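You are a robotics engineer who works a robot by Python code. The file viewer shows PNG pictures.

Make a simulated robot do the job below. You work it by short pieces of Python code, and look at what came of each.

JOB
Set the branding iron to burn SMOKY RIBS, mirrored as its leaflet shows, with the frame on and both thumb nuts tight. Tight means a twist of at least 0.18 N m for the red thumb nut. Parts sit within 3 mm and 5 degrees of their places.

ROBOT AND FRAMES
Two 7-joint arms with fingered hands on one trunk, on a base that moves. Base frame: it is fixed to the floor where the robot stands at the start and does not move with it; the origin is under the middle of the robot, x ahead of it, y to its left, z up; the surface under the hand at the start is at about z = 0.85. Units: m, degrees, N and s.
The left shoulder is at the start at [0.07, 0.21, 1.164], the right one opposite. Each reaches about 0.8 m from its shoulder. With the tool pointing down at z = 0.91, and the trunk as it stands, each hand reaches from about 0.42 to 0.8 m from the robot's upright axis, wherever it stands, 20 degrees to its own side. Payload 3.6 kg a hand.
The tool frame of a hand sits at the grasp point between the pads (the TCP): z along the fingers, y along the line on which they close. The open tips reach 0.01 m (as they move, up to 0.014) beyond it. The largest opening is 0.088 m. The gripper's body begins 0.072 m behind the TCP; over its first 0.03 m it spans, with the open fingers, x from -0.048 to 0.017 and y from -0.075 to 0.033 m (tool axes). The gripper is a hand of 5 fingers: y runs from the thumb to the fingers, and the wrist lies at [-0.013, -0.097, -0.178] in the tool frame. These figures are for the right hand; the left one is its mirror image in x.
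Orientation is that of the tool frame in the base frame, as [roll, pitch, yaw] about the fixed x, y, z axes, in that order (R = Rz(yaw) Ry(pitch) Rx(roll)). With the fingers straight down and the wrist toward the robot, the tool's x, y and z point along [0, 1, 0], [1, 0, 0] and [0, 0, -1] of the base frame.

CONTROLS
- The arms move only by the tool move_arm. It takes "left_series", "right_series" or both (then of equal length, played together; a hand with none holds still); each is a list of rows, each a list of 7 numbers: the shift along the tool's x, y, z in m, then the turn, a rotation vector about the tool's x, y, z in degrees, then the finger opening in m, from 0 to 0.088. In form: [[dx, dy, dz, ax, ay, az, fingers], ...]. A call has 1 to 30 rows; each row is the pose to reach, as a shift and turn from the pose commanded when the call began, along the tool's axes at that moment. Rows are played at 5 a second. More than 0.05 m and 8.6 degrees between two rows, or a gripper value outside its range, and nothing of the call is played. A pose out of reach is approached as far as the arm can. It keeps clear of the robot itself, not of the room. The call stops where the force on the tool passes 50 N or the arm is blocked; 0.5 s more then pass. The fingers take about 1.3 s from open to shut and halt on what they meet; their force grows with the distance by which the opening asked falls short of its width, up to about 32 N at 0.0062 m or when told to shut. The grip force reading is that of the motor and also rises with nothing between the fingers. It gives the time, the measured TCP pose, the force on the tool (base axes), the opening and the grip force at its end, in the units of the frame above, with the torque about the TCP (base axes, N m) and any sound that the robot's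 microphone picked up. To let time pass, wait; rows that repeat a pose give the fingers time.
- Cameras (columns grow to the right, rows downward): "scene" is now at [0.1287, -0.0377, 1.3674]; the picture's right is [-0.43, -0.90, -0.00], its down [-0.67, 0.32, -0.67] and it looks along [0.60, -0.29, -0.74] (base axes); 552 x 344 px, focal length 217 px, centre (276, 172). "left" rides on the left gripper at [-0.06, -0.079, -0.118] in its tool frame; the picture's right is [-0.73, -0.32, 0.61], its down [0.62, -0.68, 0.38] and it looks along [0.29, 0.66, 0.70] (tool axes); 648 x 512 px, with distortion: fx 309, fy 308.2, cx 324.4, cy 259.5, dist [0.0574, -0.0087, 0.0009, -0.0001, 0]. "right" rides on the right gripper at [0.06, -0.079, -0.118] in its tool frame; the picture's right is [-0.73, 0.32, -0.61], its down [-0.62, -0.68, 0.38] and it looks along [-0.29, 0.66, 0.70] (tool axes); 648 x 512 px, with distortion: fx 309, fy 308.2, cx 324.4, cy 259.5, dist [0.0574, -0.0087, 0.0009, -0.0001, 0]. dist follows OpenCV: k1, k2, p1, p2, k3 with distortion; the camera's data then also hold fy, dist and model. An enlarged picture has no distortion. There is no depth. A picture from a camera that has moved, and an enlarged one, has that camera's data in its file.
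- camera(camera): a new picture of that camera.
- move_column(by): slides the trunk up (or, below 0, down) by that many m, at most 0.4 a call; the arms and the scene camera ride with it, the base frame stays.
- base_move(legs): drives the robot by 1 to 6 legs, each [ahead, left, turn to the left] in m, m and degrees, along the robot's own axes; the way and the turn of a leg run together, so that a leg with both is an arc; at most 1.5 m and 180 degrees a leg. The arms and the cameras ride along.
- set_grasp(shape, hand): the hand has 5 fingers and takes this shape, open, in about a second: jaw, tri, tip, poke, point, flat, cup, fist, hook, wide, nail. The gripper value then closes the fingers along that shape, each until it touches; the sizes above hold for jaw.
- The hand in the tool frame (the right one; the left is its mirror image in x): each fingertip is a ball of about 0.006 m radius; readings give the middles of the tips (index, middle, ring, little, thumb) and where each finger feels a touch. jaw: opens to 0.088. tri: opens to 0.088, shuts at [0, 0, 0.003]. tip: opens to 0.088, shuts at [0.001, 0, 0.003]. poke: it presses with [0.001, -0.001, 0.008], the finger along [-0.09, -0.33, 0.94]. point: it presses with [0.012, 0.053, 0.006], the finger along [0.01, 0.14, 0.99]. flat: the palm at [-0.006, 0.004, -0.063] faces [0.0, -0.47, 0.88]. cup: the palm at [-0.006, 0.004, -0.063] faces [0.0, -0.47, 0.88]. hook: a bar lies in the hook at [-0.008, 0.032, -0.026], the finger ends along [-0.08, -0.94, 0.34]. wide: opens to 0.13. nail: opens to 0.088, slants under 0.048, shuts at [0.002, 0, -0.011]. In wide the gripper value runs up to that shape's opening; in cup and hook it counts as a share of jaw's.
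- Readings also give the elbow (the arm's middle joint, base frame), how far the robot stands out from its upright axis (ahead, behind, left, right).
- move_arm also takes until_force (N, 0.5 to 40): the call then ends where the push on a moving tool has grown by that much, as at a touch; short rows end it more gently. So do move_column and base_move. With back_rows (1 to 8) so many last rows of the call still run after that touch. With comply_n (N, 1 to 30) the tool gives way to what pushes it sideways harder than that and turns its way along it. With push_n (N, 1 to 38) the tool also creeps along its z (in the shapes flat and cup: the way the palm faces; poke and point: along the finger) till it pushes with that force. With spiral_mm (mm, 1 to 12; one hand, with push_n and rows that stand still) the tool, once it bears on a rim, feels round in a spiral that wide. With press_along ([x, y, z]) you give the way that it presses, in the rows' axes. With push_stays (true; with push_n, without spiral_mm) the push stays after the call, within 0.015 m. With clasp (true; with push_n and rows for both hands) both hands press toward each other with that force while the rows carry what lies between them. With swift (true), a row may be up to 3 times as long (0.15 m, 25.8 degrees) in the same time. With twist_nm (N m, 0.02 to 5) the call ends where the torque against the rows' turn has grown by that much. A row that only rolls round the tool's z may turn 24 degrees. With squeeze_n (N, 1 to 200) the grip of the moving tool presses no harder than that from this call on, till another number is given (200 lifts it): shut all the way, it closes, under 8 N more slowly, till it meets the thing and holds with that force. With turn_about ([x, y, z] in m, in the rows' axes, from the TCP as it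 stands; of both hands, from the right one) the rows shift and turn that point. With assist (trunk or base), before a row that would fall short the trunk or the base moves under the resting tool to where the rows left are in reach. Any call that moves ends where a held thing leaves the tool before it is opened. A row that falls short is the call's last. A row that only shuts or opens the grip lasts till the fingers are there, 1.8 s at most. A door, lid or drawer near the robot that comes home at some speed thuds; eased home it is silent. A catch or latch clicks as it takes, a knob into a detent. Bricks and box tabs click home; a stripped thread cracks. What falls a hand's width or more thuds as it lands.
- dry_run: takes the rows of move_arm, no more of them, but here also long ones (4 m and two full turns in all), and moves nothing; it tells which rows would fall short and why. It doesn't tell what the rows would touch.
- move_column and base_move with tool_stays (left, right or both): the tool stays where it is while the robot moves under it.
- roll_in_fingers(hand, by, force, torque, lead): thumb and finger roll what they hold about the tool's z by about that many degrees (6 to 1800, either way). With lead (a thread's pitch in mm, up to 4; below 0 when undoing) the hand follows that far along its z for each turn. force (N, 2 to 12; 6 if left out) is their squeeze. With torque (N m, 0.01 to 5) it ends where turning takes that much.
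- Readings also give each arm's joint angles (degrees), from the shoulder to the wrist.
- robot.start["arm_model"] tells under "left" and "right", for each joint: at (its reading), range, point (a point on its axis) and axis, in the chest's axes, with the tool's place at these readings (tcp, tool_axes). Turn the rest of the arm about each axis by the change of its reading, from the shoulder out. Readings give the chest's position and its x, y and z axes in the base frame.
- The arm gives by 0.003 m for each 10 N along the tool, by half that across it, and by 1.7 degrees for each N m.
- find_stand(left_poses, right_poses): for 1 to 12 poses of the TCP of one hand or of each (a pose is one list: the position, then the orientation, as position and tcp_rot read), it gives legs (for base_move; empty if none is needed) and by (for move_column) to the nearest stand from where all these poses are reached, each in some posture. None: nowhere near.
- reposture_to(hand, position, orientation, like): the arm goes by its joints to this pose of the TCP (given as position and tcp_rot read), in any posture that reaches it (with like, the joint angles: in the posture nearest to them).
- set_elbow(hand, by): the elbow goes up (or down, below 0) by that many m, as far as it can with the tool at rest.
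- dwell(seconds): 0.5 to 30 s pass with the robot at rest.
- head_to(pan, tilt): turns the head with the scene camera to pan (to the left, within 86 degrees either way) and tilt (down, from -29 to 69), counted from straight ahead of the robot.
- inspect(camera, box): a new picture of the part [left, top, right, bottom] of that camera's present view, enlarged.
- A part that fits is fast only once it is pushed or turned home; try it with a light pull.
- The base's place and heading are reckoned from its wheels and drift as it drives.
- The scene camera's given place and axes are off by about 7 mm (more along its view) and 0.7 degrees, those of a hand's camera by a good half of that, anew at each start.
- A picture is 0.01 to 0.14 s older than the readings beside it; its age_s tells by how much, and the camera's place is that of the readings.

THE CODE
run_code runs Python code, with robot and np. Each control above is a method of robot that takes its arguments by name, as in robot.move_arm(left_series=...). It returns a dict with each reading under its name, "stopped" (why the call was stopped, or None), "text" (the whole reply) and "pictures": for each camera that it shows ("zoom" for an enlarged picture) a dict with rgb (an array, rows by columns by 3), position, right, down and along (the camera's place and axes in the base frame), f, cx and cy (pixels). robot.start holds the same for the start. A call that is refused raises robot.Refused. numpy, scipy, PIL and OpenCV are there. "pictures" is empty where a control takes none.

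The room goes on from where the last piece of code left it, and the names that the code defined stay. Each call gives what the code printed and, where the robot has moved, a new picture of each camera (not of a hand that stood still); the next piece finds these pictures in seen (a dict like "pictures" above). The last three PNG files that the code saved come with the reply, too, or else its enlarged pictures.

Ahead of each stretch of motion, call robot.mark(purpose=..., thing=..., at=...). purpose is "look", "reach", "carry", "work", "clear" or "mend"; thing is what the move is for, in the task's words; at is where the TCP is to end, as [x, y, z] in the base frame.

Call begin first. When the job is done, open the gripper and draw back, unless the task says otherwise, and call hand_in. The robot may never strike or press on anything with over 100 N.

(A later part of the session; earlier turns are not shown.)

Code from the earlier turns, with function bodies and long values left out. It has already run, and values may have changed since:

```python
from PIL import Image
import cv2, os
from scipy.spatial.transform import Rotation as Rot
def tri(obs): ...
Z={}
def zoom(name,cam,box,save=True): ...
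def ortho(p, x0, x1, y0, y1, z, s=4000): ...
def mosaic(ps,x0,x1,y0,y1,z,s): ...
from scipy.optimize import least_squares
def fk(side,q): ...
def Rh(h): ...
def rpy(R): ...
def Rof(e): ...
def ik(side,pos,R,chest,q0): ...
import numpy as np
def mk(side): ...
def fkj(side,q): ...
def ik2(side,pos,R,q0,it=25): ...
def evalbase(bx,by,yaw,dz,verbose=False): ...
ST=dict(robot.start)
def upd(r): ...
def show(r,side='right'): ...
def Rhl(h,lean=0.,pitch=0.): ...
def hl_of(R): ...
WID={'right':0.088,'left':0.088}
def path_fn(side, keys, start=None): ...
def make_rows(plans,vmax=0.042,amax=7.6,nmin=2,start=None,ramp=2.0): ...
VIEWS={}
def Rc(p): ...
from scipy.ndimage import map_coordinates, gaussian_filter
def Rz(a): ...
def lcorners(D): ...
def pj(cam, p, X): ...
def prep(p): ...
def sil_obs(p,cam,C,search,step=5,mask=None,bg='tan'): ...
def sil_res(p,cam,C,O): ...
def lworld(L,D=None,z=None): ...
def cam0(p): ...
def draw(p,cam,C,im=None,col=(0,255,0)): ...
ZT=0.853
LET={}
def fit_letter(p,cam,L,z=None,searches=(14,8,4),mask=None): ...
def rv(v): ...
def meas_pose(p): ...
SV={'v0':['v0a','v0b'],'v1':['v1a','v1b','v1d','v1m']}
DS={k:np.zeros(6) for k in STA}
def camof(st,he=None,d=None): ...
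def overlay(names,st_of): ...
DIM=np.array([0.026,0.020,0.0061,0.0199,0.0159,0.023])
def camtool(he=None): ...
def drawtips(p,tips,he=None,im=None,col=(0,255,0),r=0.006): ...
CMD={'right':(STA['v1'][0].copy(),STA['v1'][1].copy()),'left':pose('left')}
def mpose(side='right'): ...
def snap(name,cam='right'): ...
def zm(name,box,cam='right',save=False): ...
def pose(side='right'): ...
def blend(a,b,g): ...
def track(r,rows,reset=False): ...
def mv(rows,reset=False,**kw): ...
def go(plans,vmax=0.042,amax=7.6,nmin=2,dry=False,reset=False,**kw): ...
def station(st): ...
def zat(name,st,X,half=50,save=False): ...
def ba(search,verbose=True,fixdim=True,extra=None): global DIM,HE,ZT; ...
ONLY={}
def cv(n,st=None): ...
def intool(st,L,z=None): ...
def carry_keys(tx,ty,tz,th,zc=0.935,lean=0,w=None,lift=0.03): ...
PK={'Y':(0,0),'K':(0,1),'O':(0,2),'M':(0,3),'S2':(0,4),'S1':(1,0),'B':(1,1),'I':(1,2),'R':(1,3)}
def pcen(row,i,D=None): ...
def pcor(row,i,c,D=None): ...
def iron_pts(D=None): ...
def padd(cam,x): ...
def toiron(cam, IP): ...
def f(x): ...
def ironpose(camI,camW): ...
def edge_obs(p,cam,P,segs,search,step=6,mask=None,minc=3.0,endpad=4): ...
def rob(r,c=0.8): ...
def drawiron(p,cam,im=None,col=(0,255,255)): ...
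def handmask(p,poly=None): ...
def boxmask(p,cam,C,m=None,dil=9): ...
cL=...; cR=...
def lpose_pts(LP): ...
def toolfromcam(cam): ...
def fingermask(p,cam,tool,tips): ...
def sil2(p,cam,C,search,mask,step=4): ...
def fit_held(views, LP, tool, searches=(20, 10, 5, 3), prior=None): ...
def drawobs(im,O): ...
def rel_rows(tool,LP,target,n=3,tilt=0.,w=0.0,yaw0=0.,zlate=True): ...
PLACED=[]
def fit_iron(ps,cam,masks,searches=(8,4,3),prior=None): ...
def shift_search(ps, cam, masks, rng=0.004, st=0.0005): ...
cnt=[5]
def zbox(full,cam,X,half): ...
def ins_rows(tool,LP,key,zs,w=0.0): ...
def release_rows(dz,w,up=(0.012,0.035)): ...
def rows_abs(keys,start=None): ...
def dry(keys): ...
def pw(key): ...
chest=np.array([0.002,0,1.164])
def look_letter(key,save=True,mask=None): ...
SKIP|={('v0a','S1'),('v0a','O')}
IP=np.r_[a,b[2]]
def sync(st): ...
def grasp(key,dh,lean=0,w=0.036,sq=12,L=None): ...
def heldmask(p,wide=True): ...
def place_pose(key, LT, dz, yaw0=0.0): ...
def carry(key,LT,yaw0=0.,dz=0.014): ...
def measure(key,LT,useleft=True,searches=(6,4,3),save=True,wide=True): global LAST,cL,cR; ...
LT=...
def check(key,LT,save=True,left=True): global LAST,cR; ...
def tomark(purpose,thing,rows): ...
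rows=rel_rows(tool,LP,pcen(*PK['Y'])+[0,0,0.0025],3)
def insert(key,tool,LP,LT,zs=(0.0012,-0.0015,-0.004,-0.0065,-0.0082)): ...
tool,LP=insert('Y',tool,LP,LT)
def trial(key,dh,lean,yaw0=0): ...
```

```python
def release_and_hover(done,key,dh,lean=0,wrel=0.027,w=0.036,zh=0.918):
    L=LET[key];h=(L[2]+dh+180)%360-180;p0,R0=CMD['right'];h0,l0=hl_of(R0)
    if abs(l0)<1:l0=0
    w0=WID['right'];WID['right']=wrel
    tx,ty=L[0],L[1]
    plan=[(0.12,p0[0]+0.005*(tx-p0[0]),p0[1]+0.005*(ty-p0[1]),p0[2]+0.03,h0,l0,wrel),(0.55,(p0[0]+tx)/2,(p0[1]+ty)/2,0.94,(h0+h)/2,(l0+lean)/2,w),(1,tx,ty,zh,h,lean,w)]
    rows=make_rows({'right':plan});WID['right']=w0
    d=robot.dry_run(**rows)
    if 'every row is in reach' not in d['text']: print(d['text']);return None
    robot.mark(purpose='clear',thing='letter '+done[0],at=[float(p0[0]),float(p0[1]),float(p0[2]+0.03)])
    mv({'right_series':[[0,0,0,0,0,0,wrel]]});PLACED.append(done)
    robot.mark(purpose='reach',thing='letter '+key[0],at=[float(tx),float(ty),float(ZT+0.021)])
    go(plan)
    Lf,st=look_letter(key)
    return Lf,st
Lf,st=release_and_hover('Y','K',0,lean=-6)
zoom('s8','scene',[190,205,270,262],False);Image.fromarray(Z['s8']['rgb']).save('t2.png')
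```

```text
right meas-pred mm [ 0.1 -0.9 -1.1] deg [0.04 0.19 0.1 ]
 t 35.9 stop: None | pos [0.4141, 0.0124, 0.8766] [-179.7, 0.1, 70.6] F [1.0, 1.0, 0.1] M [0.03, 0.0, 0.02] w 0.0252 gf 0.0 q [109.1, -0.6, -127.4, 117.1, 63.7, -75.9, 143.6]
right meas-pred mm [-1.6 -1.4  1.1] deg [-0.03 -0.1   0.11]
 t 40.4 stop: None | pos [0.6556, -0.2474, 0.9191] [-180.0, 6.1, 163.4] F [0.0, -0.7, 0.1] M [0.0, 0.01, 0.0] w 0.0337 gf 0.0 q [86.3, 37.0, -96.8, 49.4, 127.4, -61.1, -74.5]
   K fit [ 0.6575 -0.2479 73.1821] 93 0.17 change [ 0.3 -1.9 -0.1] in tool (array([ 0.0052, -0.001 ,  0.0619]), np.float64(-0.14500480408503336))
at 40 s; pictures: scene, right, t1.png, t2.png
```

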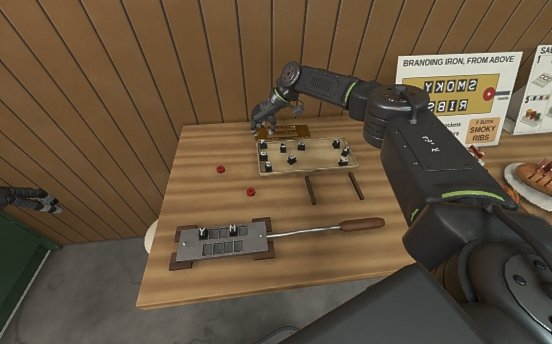

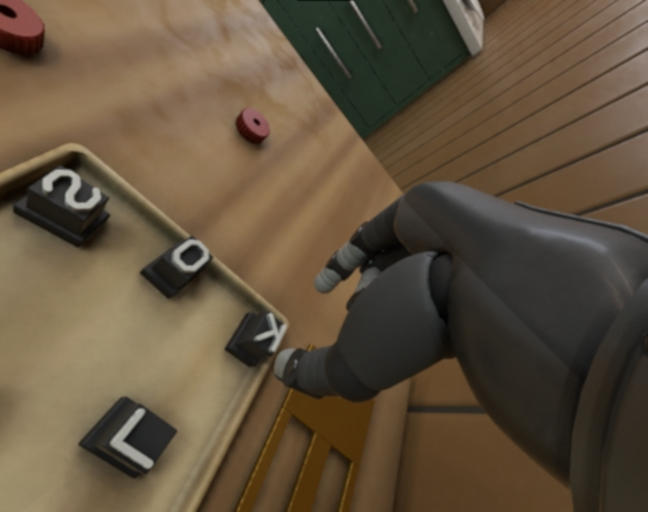

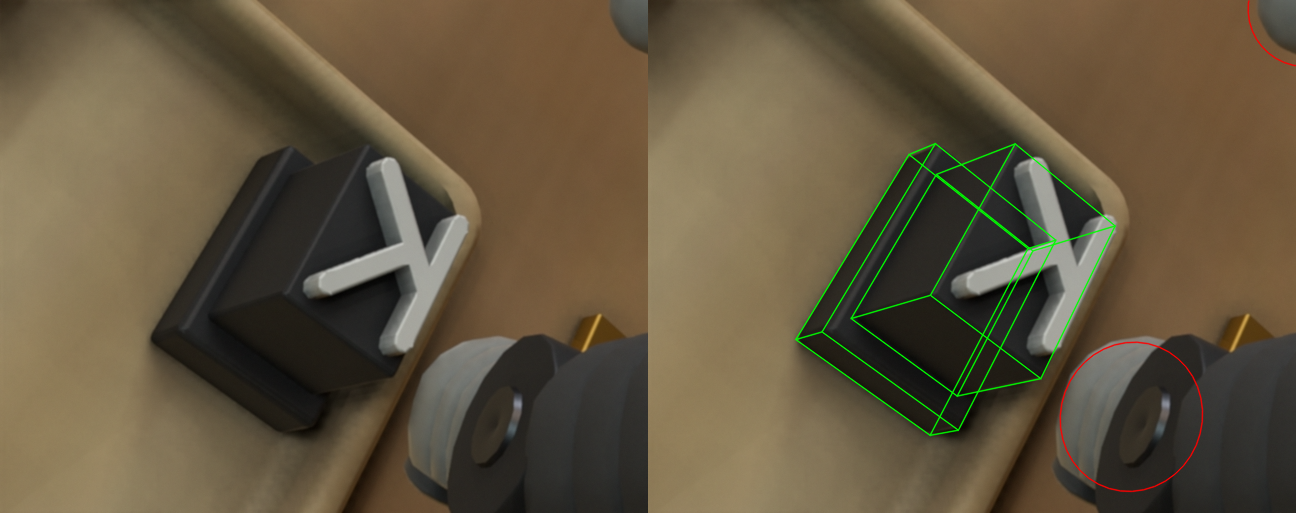

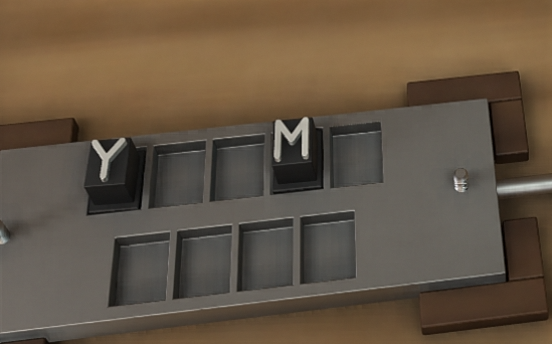

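```python
zm(st+'a',[5,150,225,310]);zm(st+'b',[60,380,200,490]);zm(st+'f',[225,370,400,512]);zm(st+'n',[215,95,295,160]);STK=st
SV[st]=[st+'m',st+'a',st+'b'];ONLY[st]={'L','S1','O','K'}
SKIP|={(st+'a','K'),(st+'b','K'),(st+'m','O'),(st+'m','L')}
for s in (12,4): ba(s,verbose=(s==4))
print(intool(st,LET['K']),DS[st]);sync(st)
LT=grasp('K',0,lean=-6)
os.rename('t1.png','t2.png')
if ST['right_width']>0.01 and carry('K',LT): tool,LP,LT=measure('K',LT,searches=(12,6,4,3))
```

```text
n 2712 rms 0.39 HE [-4.0948  1.613   1.1598] [-0.3268  0.3845  0.3459] sd [0.4214 0.4598 0.822 ] [0.0507 0.0554 0.1641] DIM [25.9797 19.9648  6.1846 19.8682 15.7892 23.0593] ZT 0.8558 0.0009
(array([ 0.0052, -0.0006,  0.062 ]), np.float64(-0.1913136472838346)) [ 0.0001  0.0005 -0.0004 -0.001   0.0006  0.0001]
right meas-pred mm [-0.1 -0.7  2.1] deg [-0.    0.    0.26]
 t 43.1 stop: None | pos [0.6578, -0.2479, 0.8787] [-180.0, 6.0, 163.4] F [-0.4, -0.5, -0.3] M [-0.01, 0.01, 0.04] w 0.0101 gf 11.9 q [81.6, 34.4, -96.9, 44.3, 129.3, -59.0, -79.5]
   ['right_touch: [[-0.0015, 0.0086, 0.0042], -, -, -, [0.0003, -0.0102, 0.0029]]']
  fit n [109] rms 0.55 sd [0.16 0.12 0.27] [0.38 0.35 0.19]
  in tool [ 2.3 -1.4 21.2] letter rpy [ 0.9  0.1 74.3] was 73.1
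to [ 0.4074 -0.0079  0.8998] -18.986512365917505 -6.000000000000001
16 rows: every row is in reach
right meas-pred mm [-0.5  2.4 -0.8] deg [-0.16  0.16  0.08]
 t 47.0 stop: None | pos [0.4069, -0.0055, 0.899] [-179.9, 6.2, 71.1] F [-0.1, 0.5, -1.5] M [0.04, 0.01, 0.0] w 0.0119 gf 11.5 q [114.2, -0.7, -127.1, 119.1, 71.1, -77.0, 138.4]
   ['right_touch: [[0.0001, 0.009, 0.004], -, -, -, [0.0025, -0.0106, 0.0029]]']
  right iron fit 338 0.36 cam shift [ 0.1 -0.2  1. ] iron [ 0.3809 -0.0242  0.8636] [  0.1544  -0.2708 -18.1378]
  by in-hand pose: rel pocket [-0.82  0.44 14.44] rpy [0.7 0.4 0.3]
  left iron fit 288 0.4 [ 0.3 -0.7 -0.3]
  fit n [107, 56] rms 0.76 sd [0.07 0.06 0.11] [0.22 0.27 0.15]
  letter rel pocket mm [-0.46  2.29 13.54] rpy [  1.1   1.3 -10. ] in tool [ 4.2 -1.  21.9]
at 47 s; pictures: scene, right, t2.png, t1.png
```

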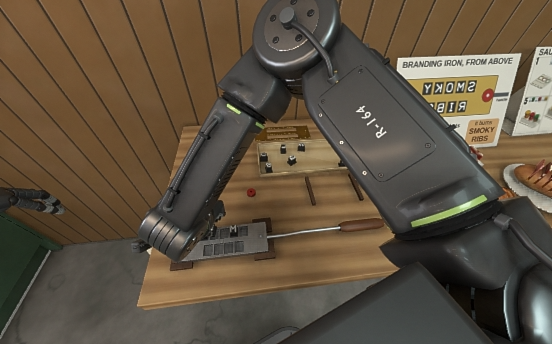

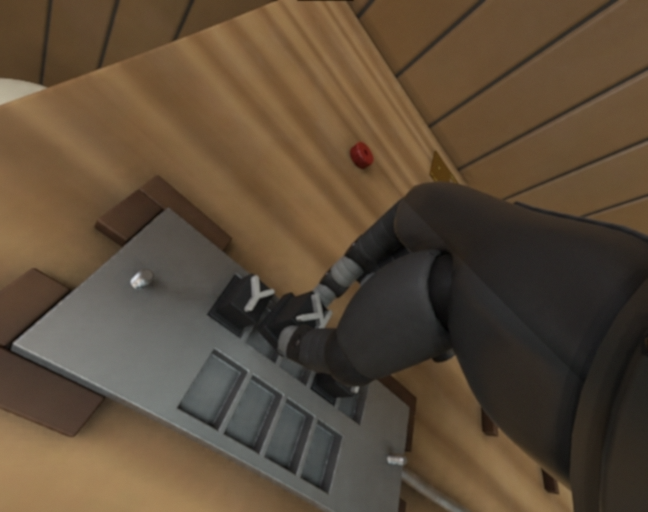

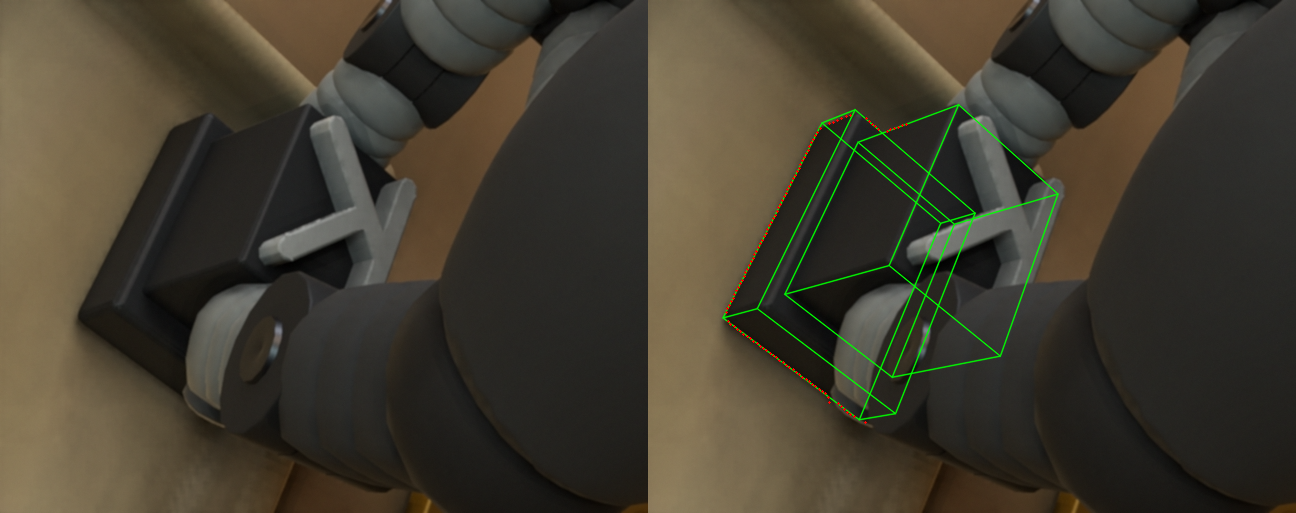

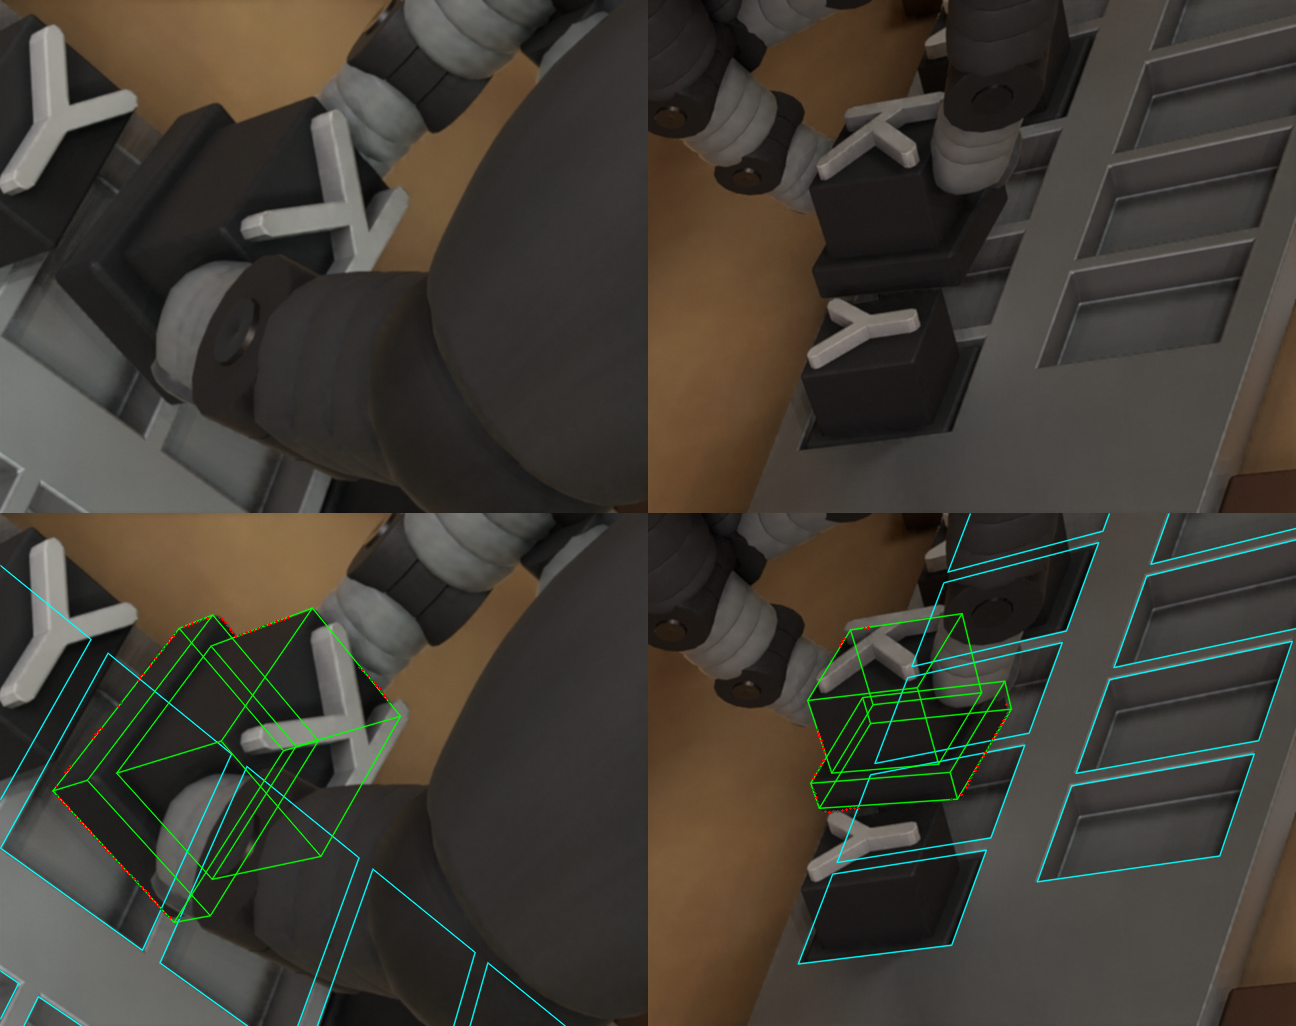

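```python
st=LAST['st'];a=VIEWS[st+'m'];l=VIEWS[st+'l']
m1=heldmask(a);m1[250:440,145:300]=np.maximum(m1[250:440,145:300],(np.indices((190,155))[1]>0).astype(np.uint8)*(np.indices((190,155))[0]<155))
m1=boxmask(a,cR,lcorners(DIM*[1,1,1,1,1,1.08])[8:]+pcen(0,0)+[0,0,-0.008],m1,7)
m2=boxmask(l,cL,lcorners(DIM*[1,1,1,1,1,1.08])[8:]+pcen(0,0)+[0,0,-0.008],fingermask(l,cL,tool,a['tips']),15)
LP,OB=fit_held([(a,cR,m1),(l,cL,m2)],LP,tool,(4,3,3),prior=0.001)
LT=(tool[1].T@(LP[0]-tool[0]),tool[1].T@LP[1]);print((LP[0]-pcen(*PK['K']))*1000,rpy(LP[1]))
def lower(key,tool,LP,LT,z=0.003,n=4):
    rows=rel_rows(tool,LP,pcen(*PK[key])+[0,0,z],n);tomark('carry','letter '+key[0],rows)
    prev=VIEWS[LAST['st']+'m'];mv(rows);out=check(key,LT);now=VIEWS[LAST['st']+'m']
    # in-hand slip: follow the bright glyph between the two pictures
    g0=cv2.cvtColor(prev['rgb'],cv2.COLOR_RGB2GRAY);g1=cv2.cvtColor(now['rgb'],cv2.COLOR_RGB2GRAY)
    t=g0[135:255,255:385];res=cv2.matchTemplate(g1[115:275,235:405],t,cv2.TM_CCOEFF_NORMED);_,mx,_,loc=cv2.minMaxLoc(res)
    print('  glyph shift px',loc[0]-20,loc[1]-20,'match %.3f'%mx)
    return out
tool,LP=lower('K',tool,LP,LT)
```

```text
fit n [96, 51] rms 0.66 sd [0.08 0.06 0.12] [0.23 0.3  0.17]
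[-0.5255  2.3393 13.6369] [  1.1059   1.4506 -10.0726]
right meas-pred mm [0.  1.5 0.2] deg [-0.1   0.03 -0.4 ]
 t 48.8 stop: None | pos [0.4075, -0.0081, 0.8892] [-180.0, 6.2, 80.7] F [-0.4, 0.3, -0.2] M [0.02, 0.01, 0.01] w 0.0111 gf 12.0 q [114.6, 0.5, -130.0, 122.1, 63.5, -72.4, 134.8]
   ['right_touch: [[0.003, 0.009, 0.0039], -, -, -, [0.0024, -0.0111, 0.0028]]']
  right iron fit 332 0.4 cam shift [ 0.6 -0.3  1. ] iron [ 0.3808 -0.0239  0.8637] [  0.1662  -0.3128 -17.9364]
  letter (if unslipped) rel pocket mm [ 0.31 -0.22  3.15] rpy [ 1.1  1.5 -0.4]
  glyph shift px -12 7 match 0.775
at 49 s; pictures: scene, right, t1.png
```

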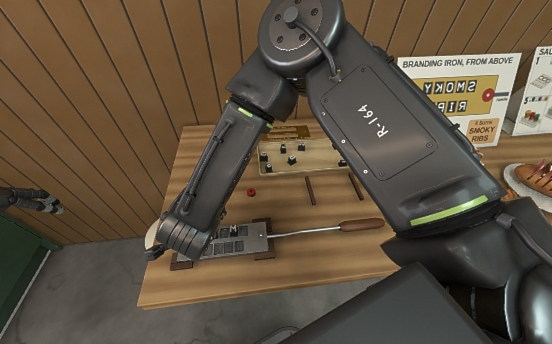

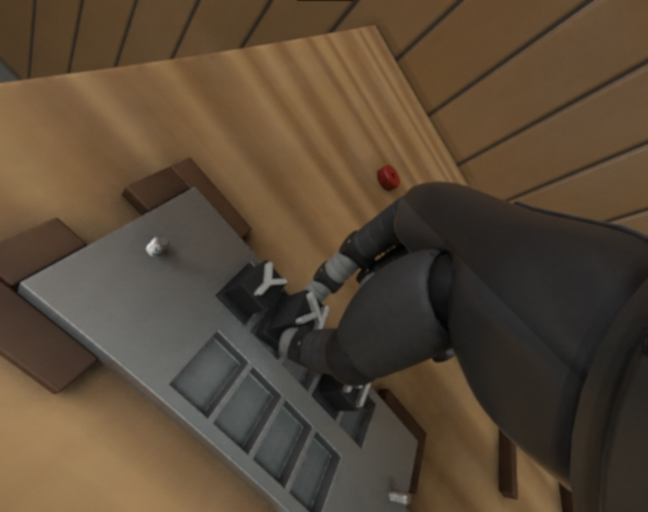

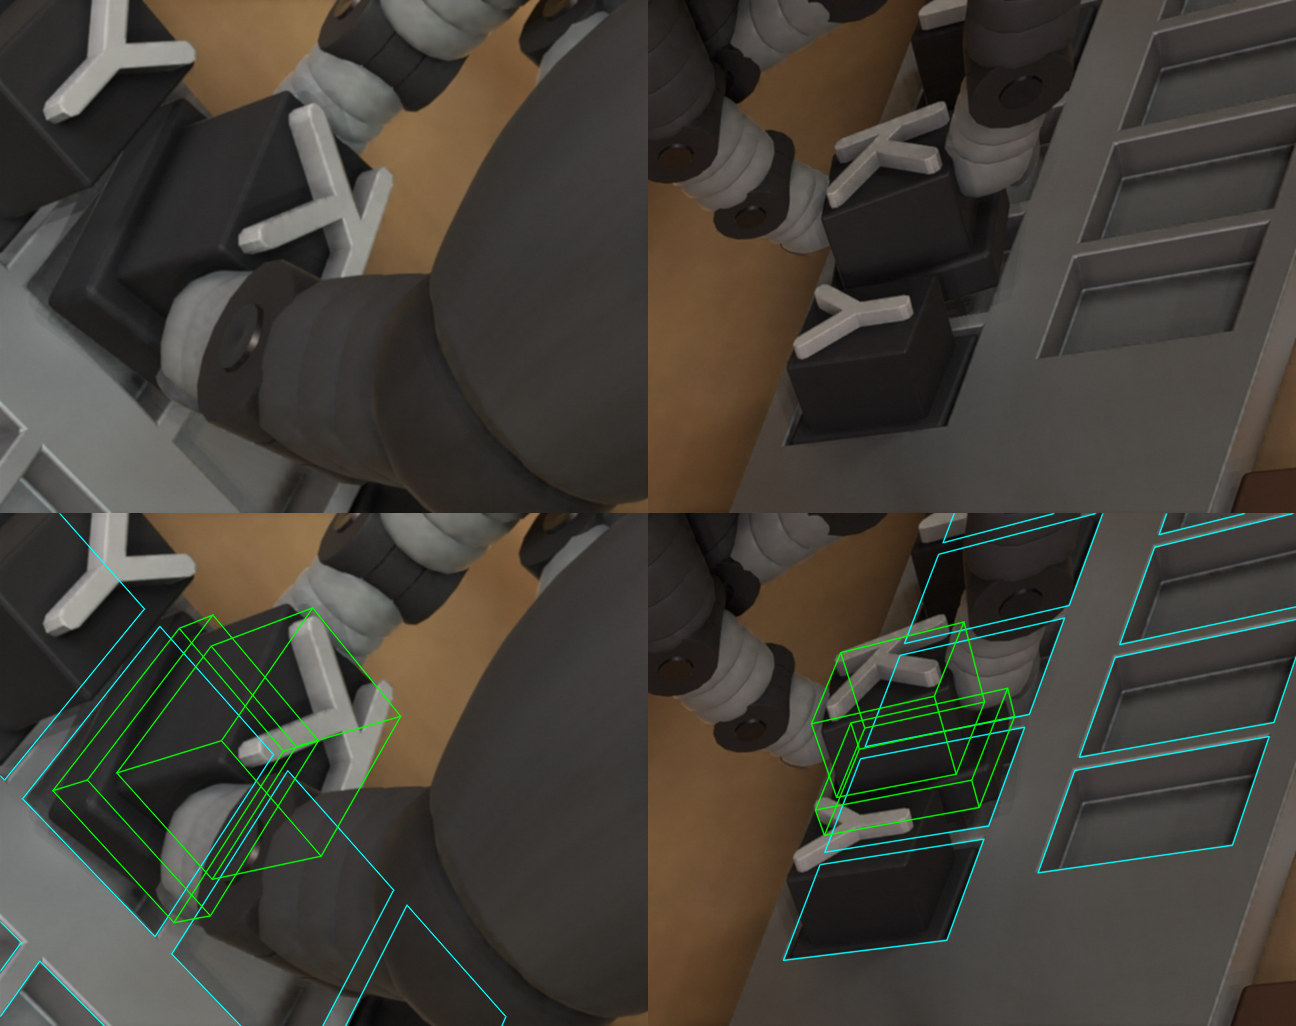

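```python
GLY={}
def glyph_from(key,p,cam,LPw,gh=0.002):
    s=20000;N=520;g=(np.arange(N)-N/2+.5)/s;X,Yy=np.meshgrid(g,g,indexing='ij')
    im=gaussian_filter(p['rgb'].astype(float),(0.7,0.7,0));l=im.mean(2);neutral=(im[...,0]-im[...,2])/(im[...,0]+im[...,2]+1)<0.125
    ms=[]
    for z in (DIM[5],DIM[5]+gh/2,DIM[5]+gh):
        uv=pj(cam,p,np.stack([X.ravel(),Yy.ravel(),np.full(X.size,z)],1)@LPw[1].T+LPw[0])
        v=map_coordinates(l*neutral,uv.T[::-1],order=1).reshape(N,N);ms.append(v)
    v=np.min(ms,0);inside=(np.abs(X)<0.0102)&(np.abs(Yy)<0.0082)
    thr=0.5*(np.percentile(v[inside],92)*0.85+np.percentile(v[inside],30))
    m=((v>thr)&inside).astype(np.uint8);m=cv2.morphologyEx(m,cv2.MORPH_CLOSE,np.ones((9,9),np.uint8));m=cv2.morphologyEx(m,cv2.MORPH_OPEN,np.ones((9,9),np.uint8))
    sm=gaussian_filter(m.astype(float),5);gx,gy=np.gradient(sm)
    cs,_=cv2.findContours(m,cv2.RETR_LIST,cv2.CHAIN_APPROX_NONE);P=[]
    for c in cs:
        c=c[::12,0]
        if len(c)<8: continue
        for j,i in c:
            n=-np.array([gx[i,j],gy[i,j]]);n/=np.linalg.norm(n)+1e-9;P.append([g[i],g[j],*n])
    GLY[key]=dict(P=np.array(P),m=m,gh=gh,g=g);return m
def glyph_obs(key,p,cam,LP,search,mask):
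    prep(p);G=GLY[key];P=G['P'];gh=G['gh'];c=LP[1].T@(cam[0]-LP[0]);d=c[:2]/c[2]
    facing=(P[:,2:4]@d)>0
    X=np.c_[P[:,:2],np.where(facing,DIM[5],DIM[5]+gh)]
    # drop points hidden by other strokes
    ok=np.ones(len(P),bool)
    for t in (0.5,1.0):
        q=P[:,:2]+P[:,2:4]*0.0004+np.where(facing,1,-1)[:,None]*d*gh*t
        ij=np.clip(((q*20000)+260).astype(int),0,519);ok&=G['m'][ij[:,0],ij[:,1]]==0
    uv=pj(cam,p,X@LP[1].T+LP[0]);T=np.c_[-P[:,3],P[:,2],np.zeros(len(P))];uvt=pj(cam,p,(X+T*0.0005)@LP[1].T+LP[0])-uv
    uvn=pj(cam,p,(X+np.c_[P[:,2:4],np.zeros(len(P))]*0.0005)@LP[1].T+LP[0])-uv
    n=np.c_[uvt[:,1],-uvt[:,0]];n/=np.linalg.norm(n,axis=1)[:,None];n*=np.sign((n*uvn).sum(1))[:,None]
    H,W=p['lum'].shape;s=np.arange(-search-3,search+3.01,0.5);out=[]
    for k in np.where(ok)[0]:
        pts=uv[k]+s[:,None]*n[k]
        if pts.min()<2 or pts[:,0].max()>W-3 or pts[:,1].max()>H-3: continue
        if mask is not None and mask[int(uv[k,1]),int(uv[k,0])]: continue
        l=map_coordinates(p['lum'],pts.T[::-1],order=1);g=l[:-4]-l[4:];sc=s[2:-2];idx=np.arange(4,len(g)-4)
        gg=np.where(l[idx+2+6]<58,g[idx],0);b=np.argmax(gg)
        if gg[b]<8: continue
        b=idx[b];den=g[b-1]-2*g[b]+g[b+1];off=0 if abs(den)<1e-9 else np.clip(0.5*(g[b-1]-g[b+1])/den,-1,1)
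        out.append([*X[k],*(uv[k]+(sc[b]+0.5*off)*n[k]),*n[k]])
    return np.array(out)
def fit_held2(key,views,LP,searches=(16,8,4,3),prior=0.0012,usesil=True):
    LP0=LP
    for sr in searches:
        OG=[glyph_obs(key,p,c,LP,sr,None) for p,c,m in views]
        OS=[sil2(p,c,lpose_pts(LP),min(sr,5),m) if (sr<=8 and usesil) else np.zeros((0,7)) for p,c,m in views]
        def f(x):
            Lp=padd(LP,x);r=[]
            for (p,c,m),G,S in zip(views,OG,OS):
                if len(G): r.append(((G[:,3:5]-pj(c,p,G[:,:3]@Lp[1].T+Lp[0]))*G[:,5:7]).sum(1))
                if len(S): r.append(sil_res(p,c,lpose_pts(Lp),S))
            g=(Lp[0]+Lp[1][:,2]*0.017)-(LP0[0]+LP0[1][:,2]*0.017)
            return np.r_[rob(np.concatenate(r),1.0 if sr<=5 else 3),g/prior,Rot.from_matrix(Lp[1]@LP0[1].T).as_rotvec()/np.radians([2,2,5])]
        s=least_squares(f,np.zeros(6),x_scale=[.001]*3+[.03]*3);LP=padd(LP,s.x)
    sd=np.sqrt(np.diag(np.linalg.inv(s.jac.T@s.jac)))
    print('  fit n',[len(o) for o in OG],[len(o) for o in OS],'rms %.2f'%np.sqrt(np.mean(s.fun**2)),'sd',np.round(sd[:3]*1000,2),np.round(np.degrees(sd[3:]),2))
    return LP,OG,OS
def gam(im,g=0.6): return (255*(np.clip(im/200.,0,1))**g).astype(np.uint8)
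def showfit(key,views,LP,OG,OS,name='t1.png'):
    top=[gam(p['rgb']) for p,c,m in views];bot=[]
    for (p,c,m),G,S in zip(views,OG,OS):
        im=draw(p,c,lpose_pts(LP),drawiron(p,c,gam(p['rgb'])));drawobs(im,S)
        if len(G):
            for u in pj(c,p,G[:,:3]@LP[1].T+LP[0]): cv2.circle(im,(int(round(u[0])),int(round(u[1]))),1,(255,0,255),-1)
        bot.append(im)
    Image.fromarray(np.vstack([np.hstack(top),np.hstack(bot)])).save(name)
LK=(np.r_[LET['K'][:2],ZT],Rz(LET['K'][2]))
ms=[glyph_from('K',VIEWS[STK+'m'],camof(STK),LK,gh) for gh in (0.0015,0.002,0.0025,0.003)]
Image.fromarray((np.hstack([m[::-1,::-1] for m in ms])*255).astype(np.uint8)[::2,::2]).save('t2.png')
for m in ms:
    i,j=np.where(m);print((i.min()-260)/20,(i.max()-260)/20,(j.min()-260)/20,(j.max()-260)/20,m.sum()/400)
st=LAST['st'];a=VIEWS[st+'m'];l=VIEWS[st+'l'];tool=LAST['tool']
def placedmask(p,c,m,d=9):
    for k in PLACED: m=boxmask(p,c,lcorners(DIM*[1,1,1,1,1,1.08])[8:]+pcen(*PK[k])+[0,0,-0.008],m,d)
    return m
def heldmask(p,wide=True):
    m=np.zeros(p['rgb'].shape[:2],np.uint8);t=0 if wide else -32
    cv2.fillPoly(m,[np.array([(272,88),(330,135),(385,172),(425,135),(505,45),(525,0),(310,0)],np.int32)],1)
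    cv2.fillPoly(m,[np.array([(150,330+t),(175,270+t),(270,250+t),(430,264+t),(430,215),(492,125),(532,70),(515,0),(648,0),(648,513),(470,513),(205,440+t),(150,400+t)],np.int32)],1)
    return m
lm=placedmask(l,cL,fingermask(l,cL,tool,a['tips']));c1=shift_search([l],cL,[lm],0.002);cL,n,e=fit_iron([l],c1,[boxmask(l,cL,lpose_pts(LAST['LP']),lm,25)],(5,3))
views=[(a,cR,placedmask(a,cR,heldmask(a))),(l,cL,lm)]
for gh in (0.002,0.003,0.0025):
    glyph_from('K',VIEWS[STK+'m'],camof(STK),LK,gh)
    LP,OG,OS=fit_held2('K',views,(LAST['LP'][0],Rz(6)@LAST['LP'][1]))
    print(gh,(LP[0]-pcen(*PK['K']))*1000,rpy(LP[1]))
showfit('K',views,LP,OG,OS)
```

```text
-8.0 9.75 -7.55 6.45 111.5575
-8.0 9.45 -7.3 6.45 103.7875
-8.0 9.15 -7.05 6.45 95.925
-8.05 8.85 -6.8 6.45 88.355
  fit n [66, 104] [92, 31] rms 0.97 sd [0.04 0.03 0.06] [0.13 0.17 0.13]
0.002 [-0.9214  1.3583  3.6805] [ 1.8599  0.6791 10.2701]
  fit n [63, 99] [92, 32] rms 0.70 sd [0.03 0.03 0.04] [0.11 0.13 0.12]
0.003 [-0.9203  1.3685  3.5565] [ 2.2875  1.2306 10.284 ]
  fit n [63, 100] [92, 32] rms 0.87 sd [0.04 0.03 0.06] [0.12 0.14 0.13]
0.0025 [-1.0107  1.4044  3.7662] [ 2.1107  1.0635 10.1937]
at 49 s; pictures: t2.png, t1.png
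```

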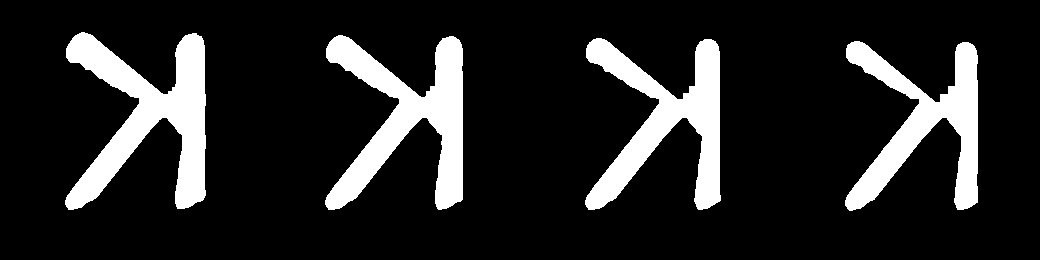

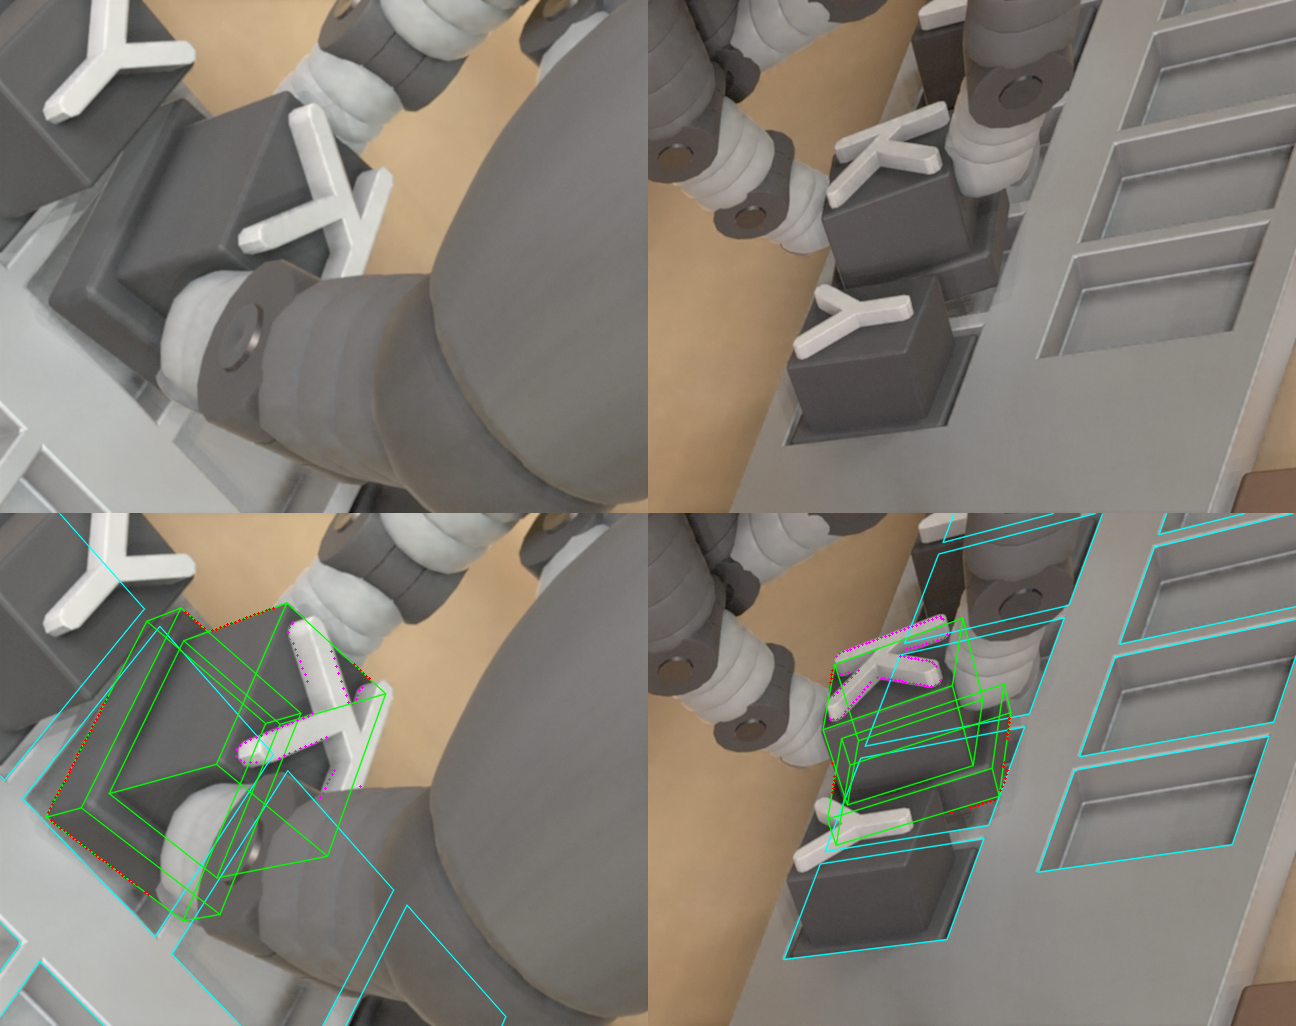

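```python
def measure2(key,LT,wide=True,searches=(16,8,4,3),name='t1.png',useleft=True):
    global cR,cL,LAST
    cnt[0]+=1;st='w%d'%cnt[0];full=station(st);cam=toiron(camof(st),IP)
    a=zm(st+'m',[245,270,383,380]);b=zm(st+'w',zbox(full,cam,pcen(*PK[key])*[0.3,0.7,0],105))
    tool=toolfromcam(cam);LP=(tool[0]+tool[1]@LT[0],tool[1]@LT[1])
    ms=[placedmask(p,cam,boxmask(p,cam,lpose_pts(LP),handmask(p),25),17) for p in(a,b)]
    c1=shift_search([b],cam,[ms[1]]);cR,n,e=fit_iron([a,b],c1,ms)
    print('  right iron fit',n,round(e,2),'cam shift',np.round((cR[0]-cam[0])*1000,1),'iron',*ironpose(cR,camof(st)))
    tool=toolfromcam(cR);LP=(tool[0]+tool[1]@LT[0],tool[1]@LT[1])
    print('  by in-hand pose: rel pocket',np.round((LP[0]-pcen(*PK[key]))*1000,2),'rpy',np.round(rpy(LP[1]),1))
    views=[(a,cR,placedmask(a,cR,heldmask(a,wide)))]
    if useleft:
        fl=snap(st+'L','left');l=zm(st+'l',zbox(fl,cL,pcen(*PK[key])*[0.5,1,0]+[0,0,0.006],48),'left')
        lm=placedmask(l,cL,fingermask(l,cL,tool,full['tips']));m=boxmask(l,cL,lpose_pts(LP),lm,25)
        c1=shift_search([l],cL,[m],0.003);c2,n,e=fit_iron([l],c1,[m],(5,3));print('  left iron fit',n,round(e,2),np.round((c2[0]-cL[0])*1000,1));cL=c2
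        views.append((l,cL,lm))
    hgt=LP[0][2]
    if hgt<0.007:   # near the rim the foot's outline is confused with the pocket: keep to the glyph and the upper body
        for i,(p,c,m) in enumerate(views): views[i]=(p,c,boxmask(p,c,lpose_pts(LP)[:8],m,21) if hgt<0.001 else m)
    LP,OG,OS=fit_held2(key,views,LP,searches)
    LT=(tool[1].T@(LP[0]-tool[0]),tool[1].T@LP[1])
    print('  letter rel pocket mm',np.round((LP[0]-pcen(*PK[key]))*1000,2),'rpy',np.round(rpy(LP[1]),1),'in tool',np.round(LT[0]*1000,1))
    showfit(key,views,LP,OG,OS,name);LAST=dict(tool=tool,LP=LP,LT=LT,st=st,views=views)
    return tool,LP,LT
glyph_from('K',VIEWS[STK+'m'],camof(STK),LK,0.003)
LP,OG,OS=fit_held2('K',views,LP,(4,3));LT=(tool[1].T@(LP[0]-tool[0]),tool[1].T@LP[1])
rows=rel_rows(tool,LP,pcen(*PK['K'])+[0,0,0.0028],3,zlate=False);tomark('carry','letter K',rows);mv(rows)
tool,LP,LT=measure2('K',LT)
```

```text
fit n [63, 99] [92, 32] rms 0.69 sd [0.03 0.03 0.04] [0.11 0.13 0.12]
right meas-pred mm [ 0.7 -1.5  0.4] deg [ 0.02  0.18 -0.15]
 t 50.0 stop: None | pos [0.4079, -0.0126, 0.8887] [-179.8, 6.1, 70.6] F [0.5, -0.1, -0.6] M [0.02, 0.0, 0.0] w 0.0113 gf 11.4 q [113.0, -0.4, -128.3, 119.2, 69.5, -76.7, 139.7]
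   ['right_touch: [[0.0035, 0.0085, 0.0035], -, -, -, [0.0028, -0.0104, 0.004]]']
  right iron fit 333 0.37 cam shift [-0.  -0.9  1.3] iron [ 0.3811 -0.0238  0.8634] [  0.0238  -0.227  -18.0704]
  by in-hand pose: rel pocket [ 0.31 -0.97  3.38] rpy [2.5 1.2 0.2]
  left iron fit 262 0.4 [-0.1 -0.2  0.2]
  fit n [65, 100] [121, 38] rms 0.70 sd [0.03 0.03 0.05] [0.11 0.13 0.1 ]
  letter rel pocket mm [ 0.52 -0.63  3.07] rpy [ 2.9  1.2 -1.4] in tool [ 6.3 -1.8 21.5]
at 50 s; pictures: scene, right, t1.png
```

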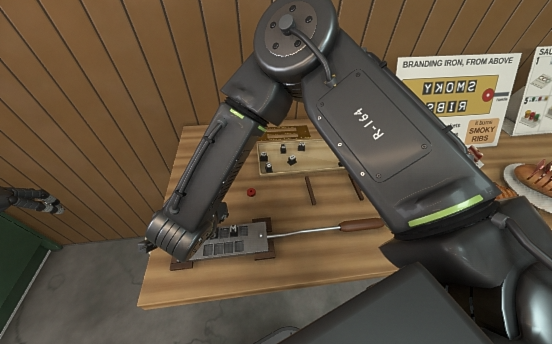

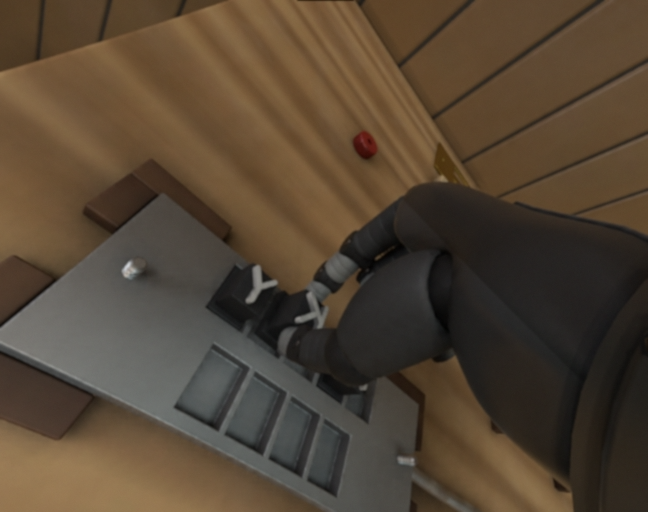

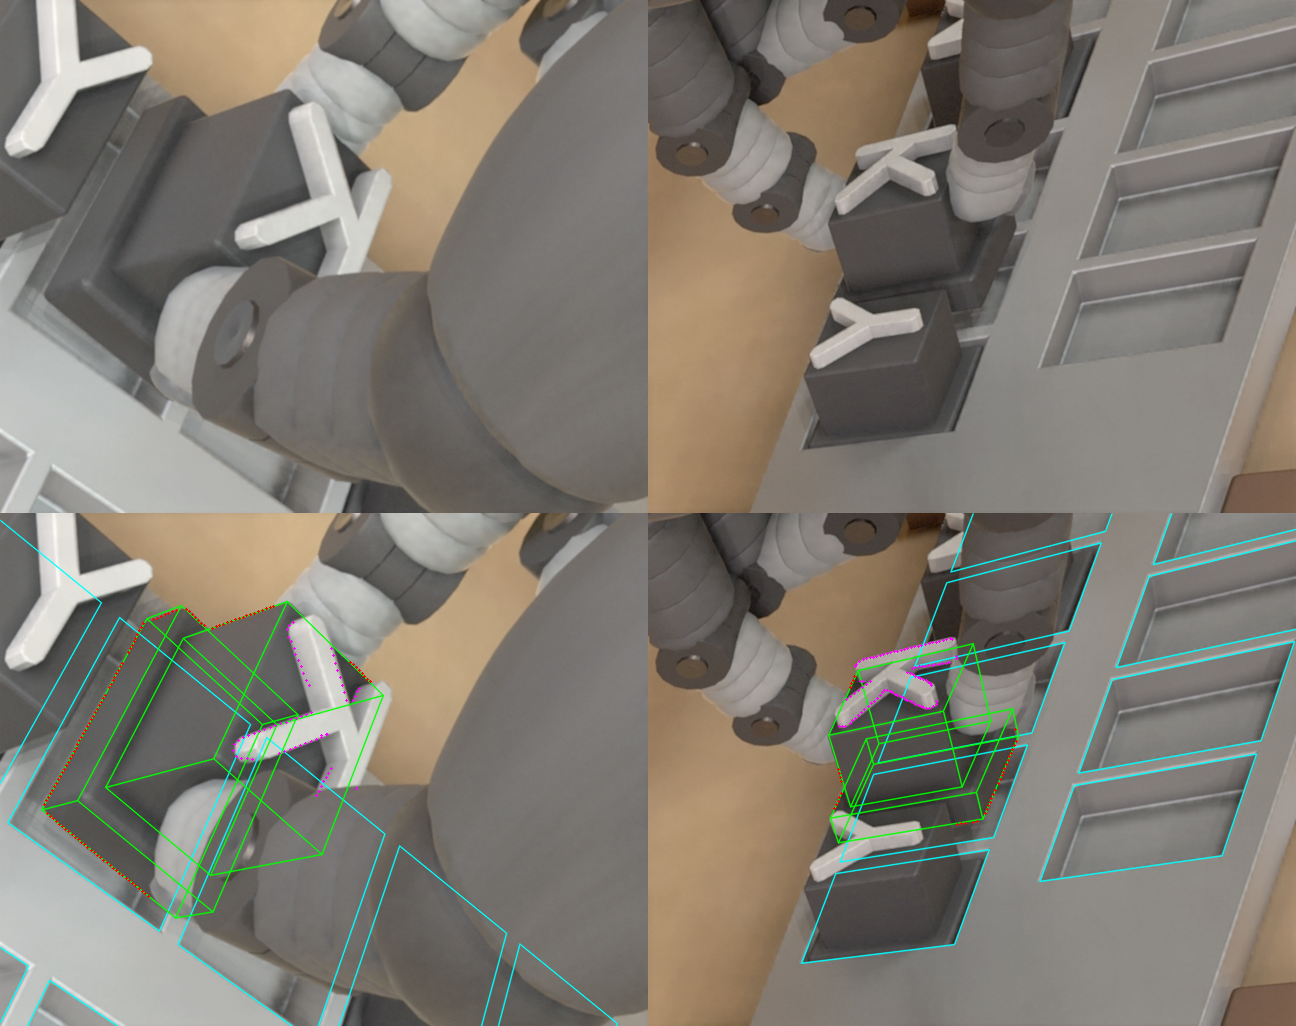

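```python
def insert(key,tool,LP,LT,zs=(0.0015,-0.0012,-0.004,-0.0062,-0.0078),wide=True):
    rows=ins_rows(tool,LP,key,zs);tomark('carry','letter '+key[0],rows)
    r=mv(rows,until_force=4)
    return measure2(key,LT,wide)
tool,LP,LT=insert('K',tool,LP,LT)
```

```text
right meas-pred mm [-0.3  2.2  0.9] deg [0.01 0.14 0.22]
 t 51.4 stop: None | pos [0.4069, -0.0085, 0.8784] [-179.8, 6.1, 72.3] F [0.2, -0.6, 2.2] M [0.0, -0.02, -0.06] w 0.0113 gf 12.5 q [112.3, -1.5, -129.9, 118.7, 67.8, -75.2, 139.8]
   ['right_touch: [[0.0026, 0.0096, 0.0039], -, -, -, [0.003, -0.0111, 0.0027]]']
  right iron fit 320 0.39 cam shift [ 0.9 -1.2  1.5] iron [ 0.3802 -0.0232  0.8631] [  0.0954  -0.2723 -18.1554]
  by in-hand pose: rel pocket [ 0.24  0.88 -7.1 ] rpy [2.8 1.2 0.2]
  left iron fit 248 0.4 [-0.5  0.1  0.1]
  fit n [66, 93] [17, 4] rms 0.77 sd [0.11 0.11 0.06] [0.25 0.26 0.17]
  letter rel pocket mm [ 0.43  0.02 -6.82] rpy [-0.1  0.5  0.3] in tool [ 5.4 -1.7 21.3]
at 51 s; pictures: scene, right, t1.png
```

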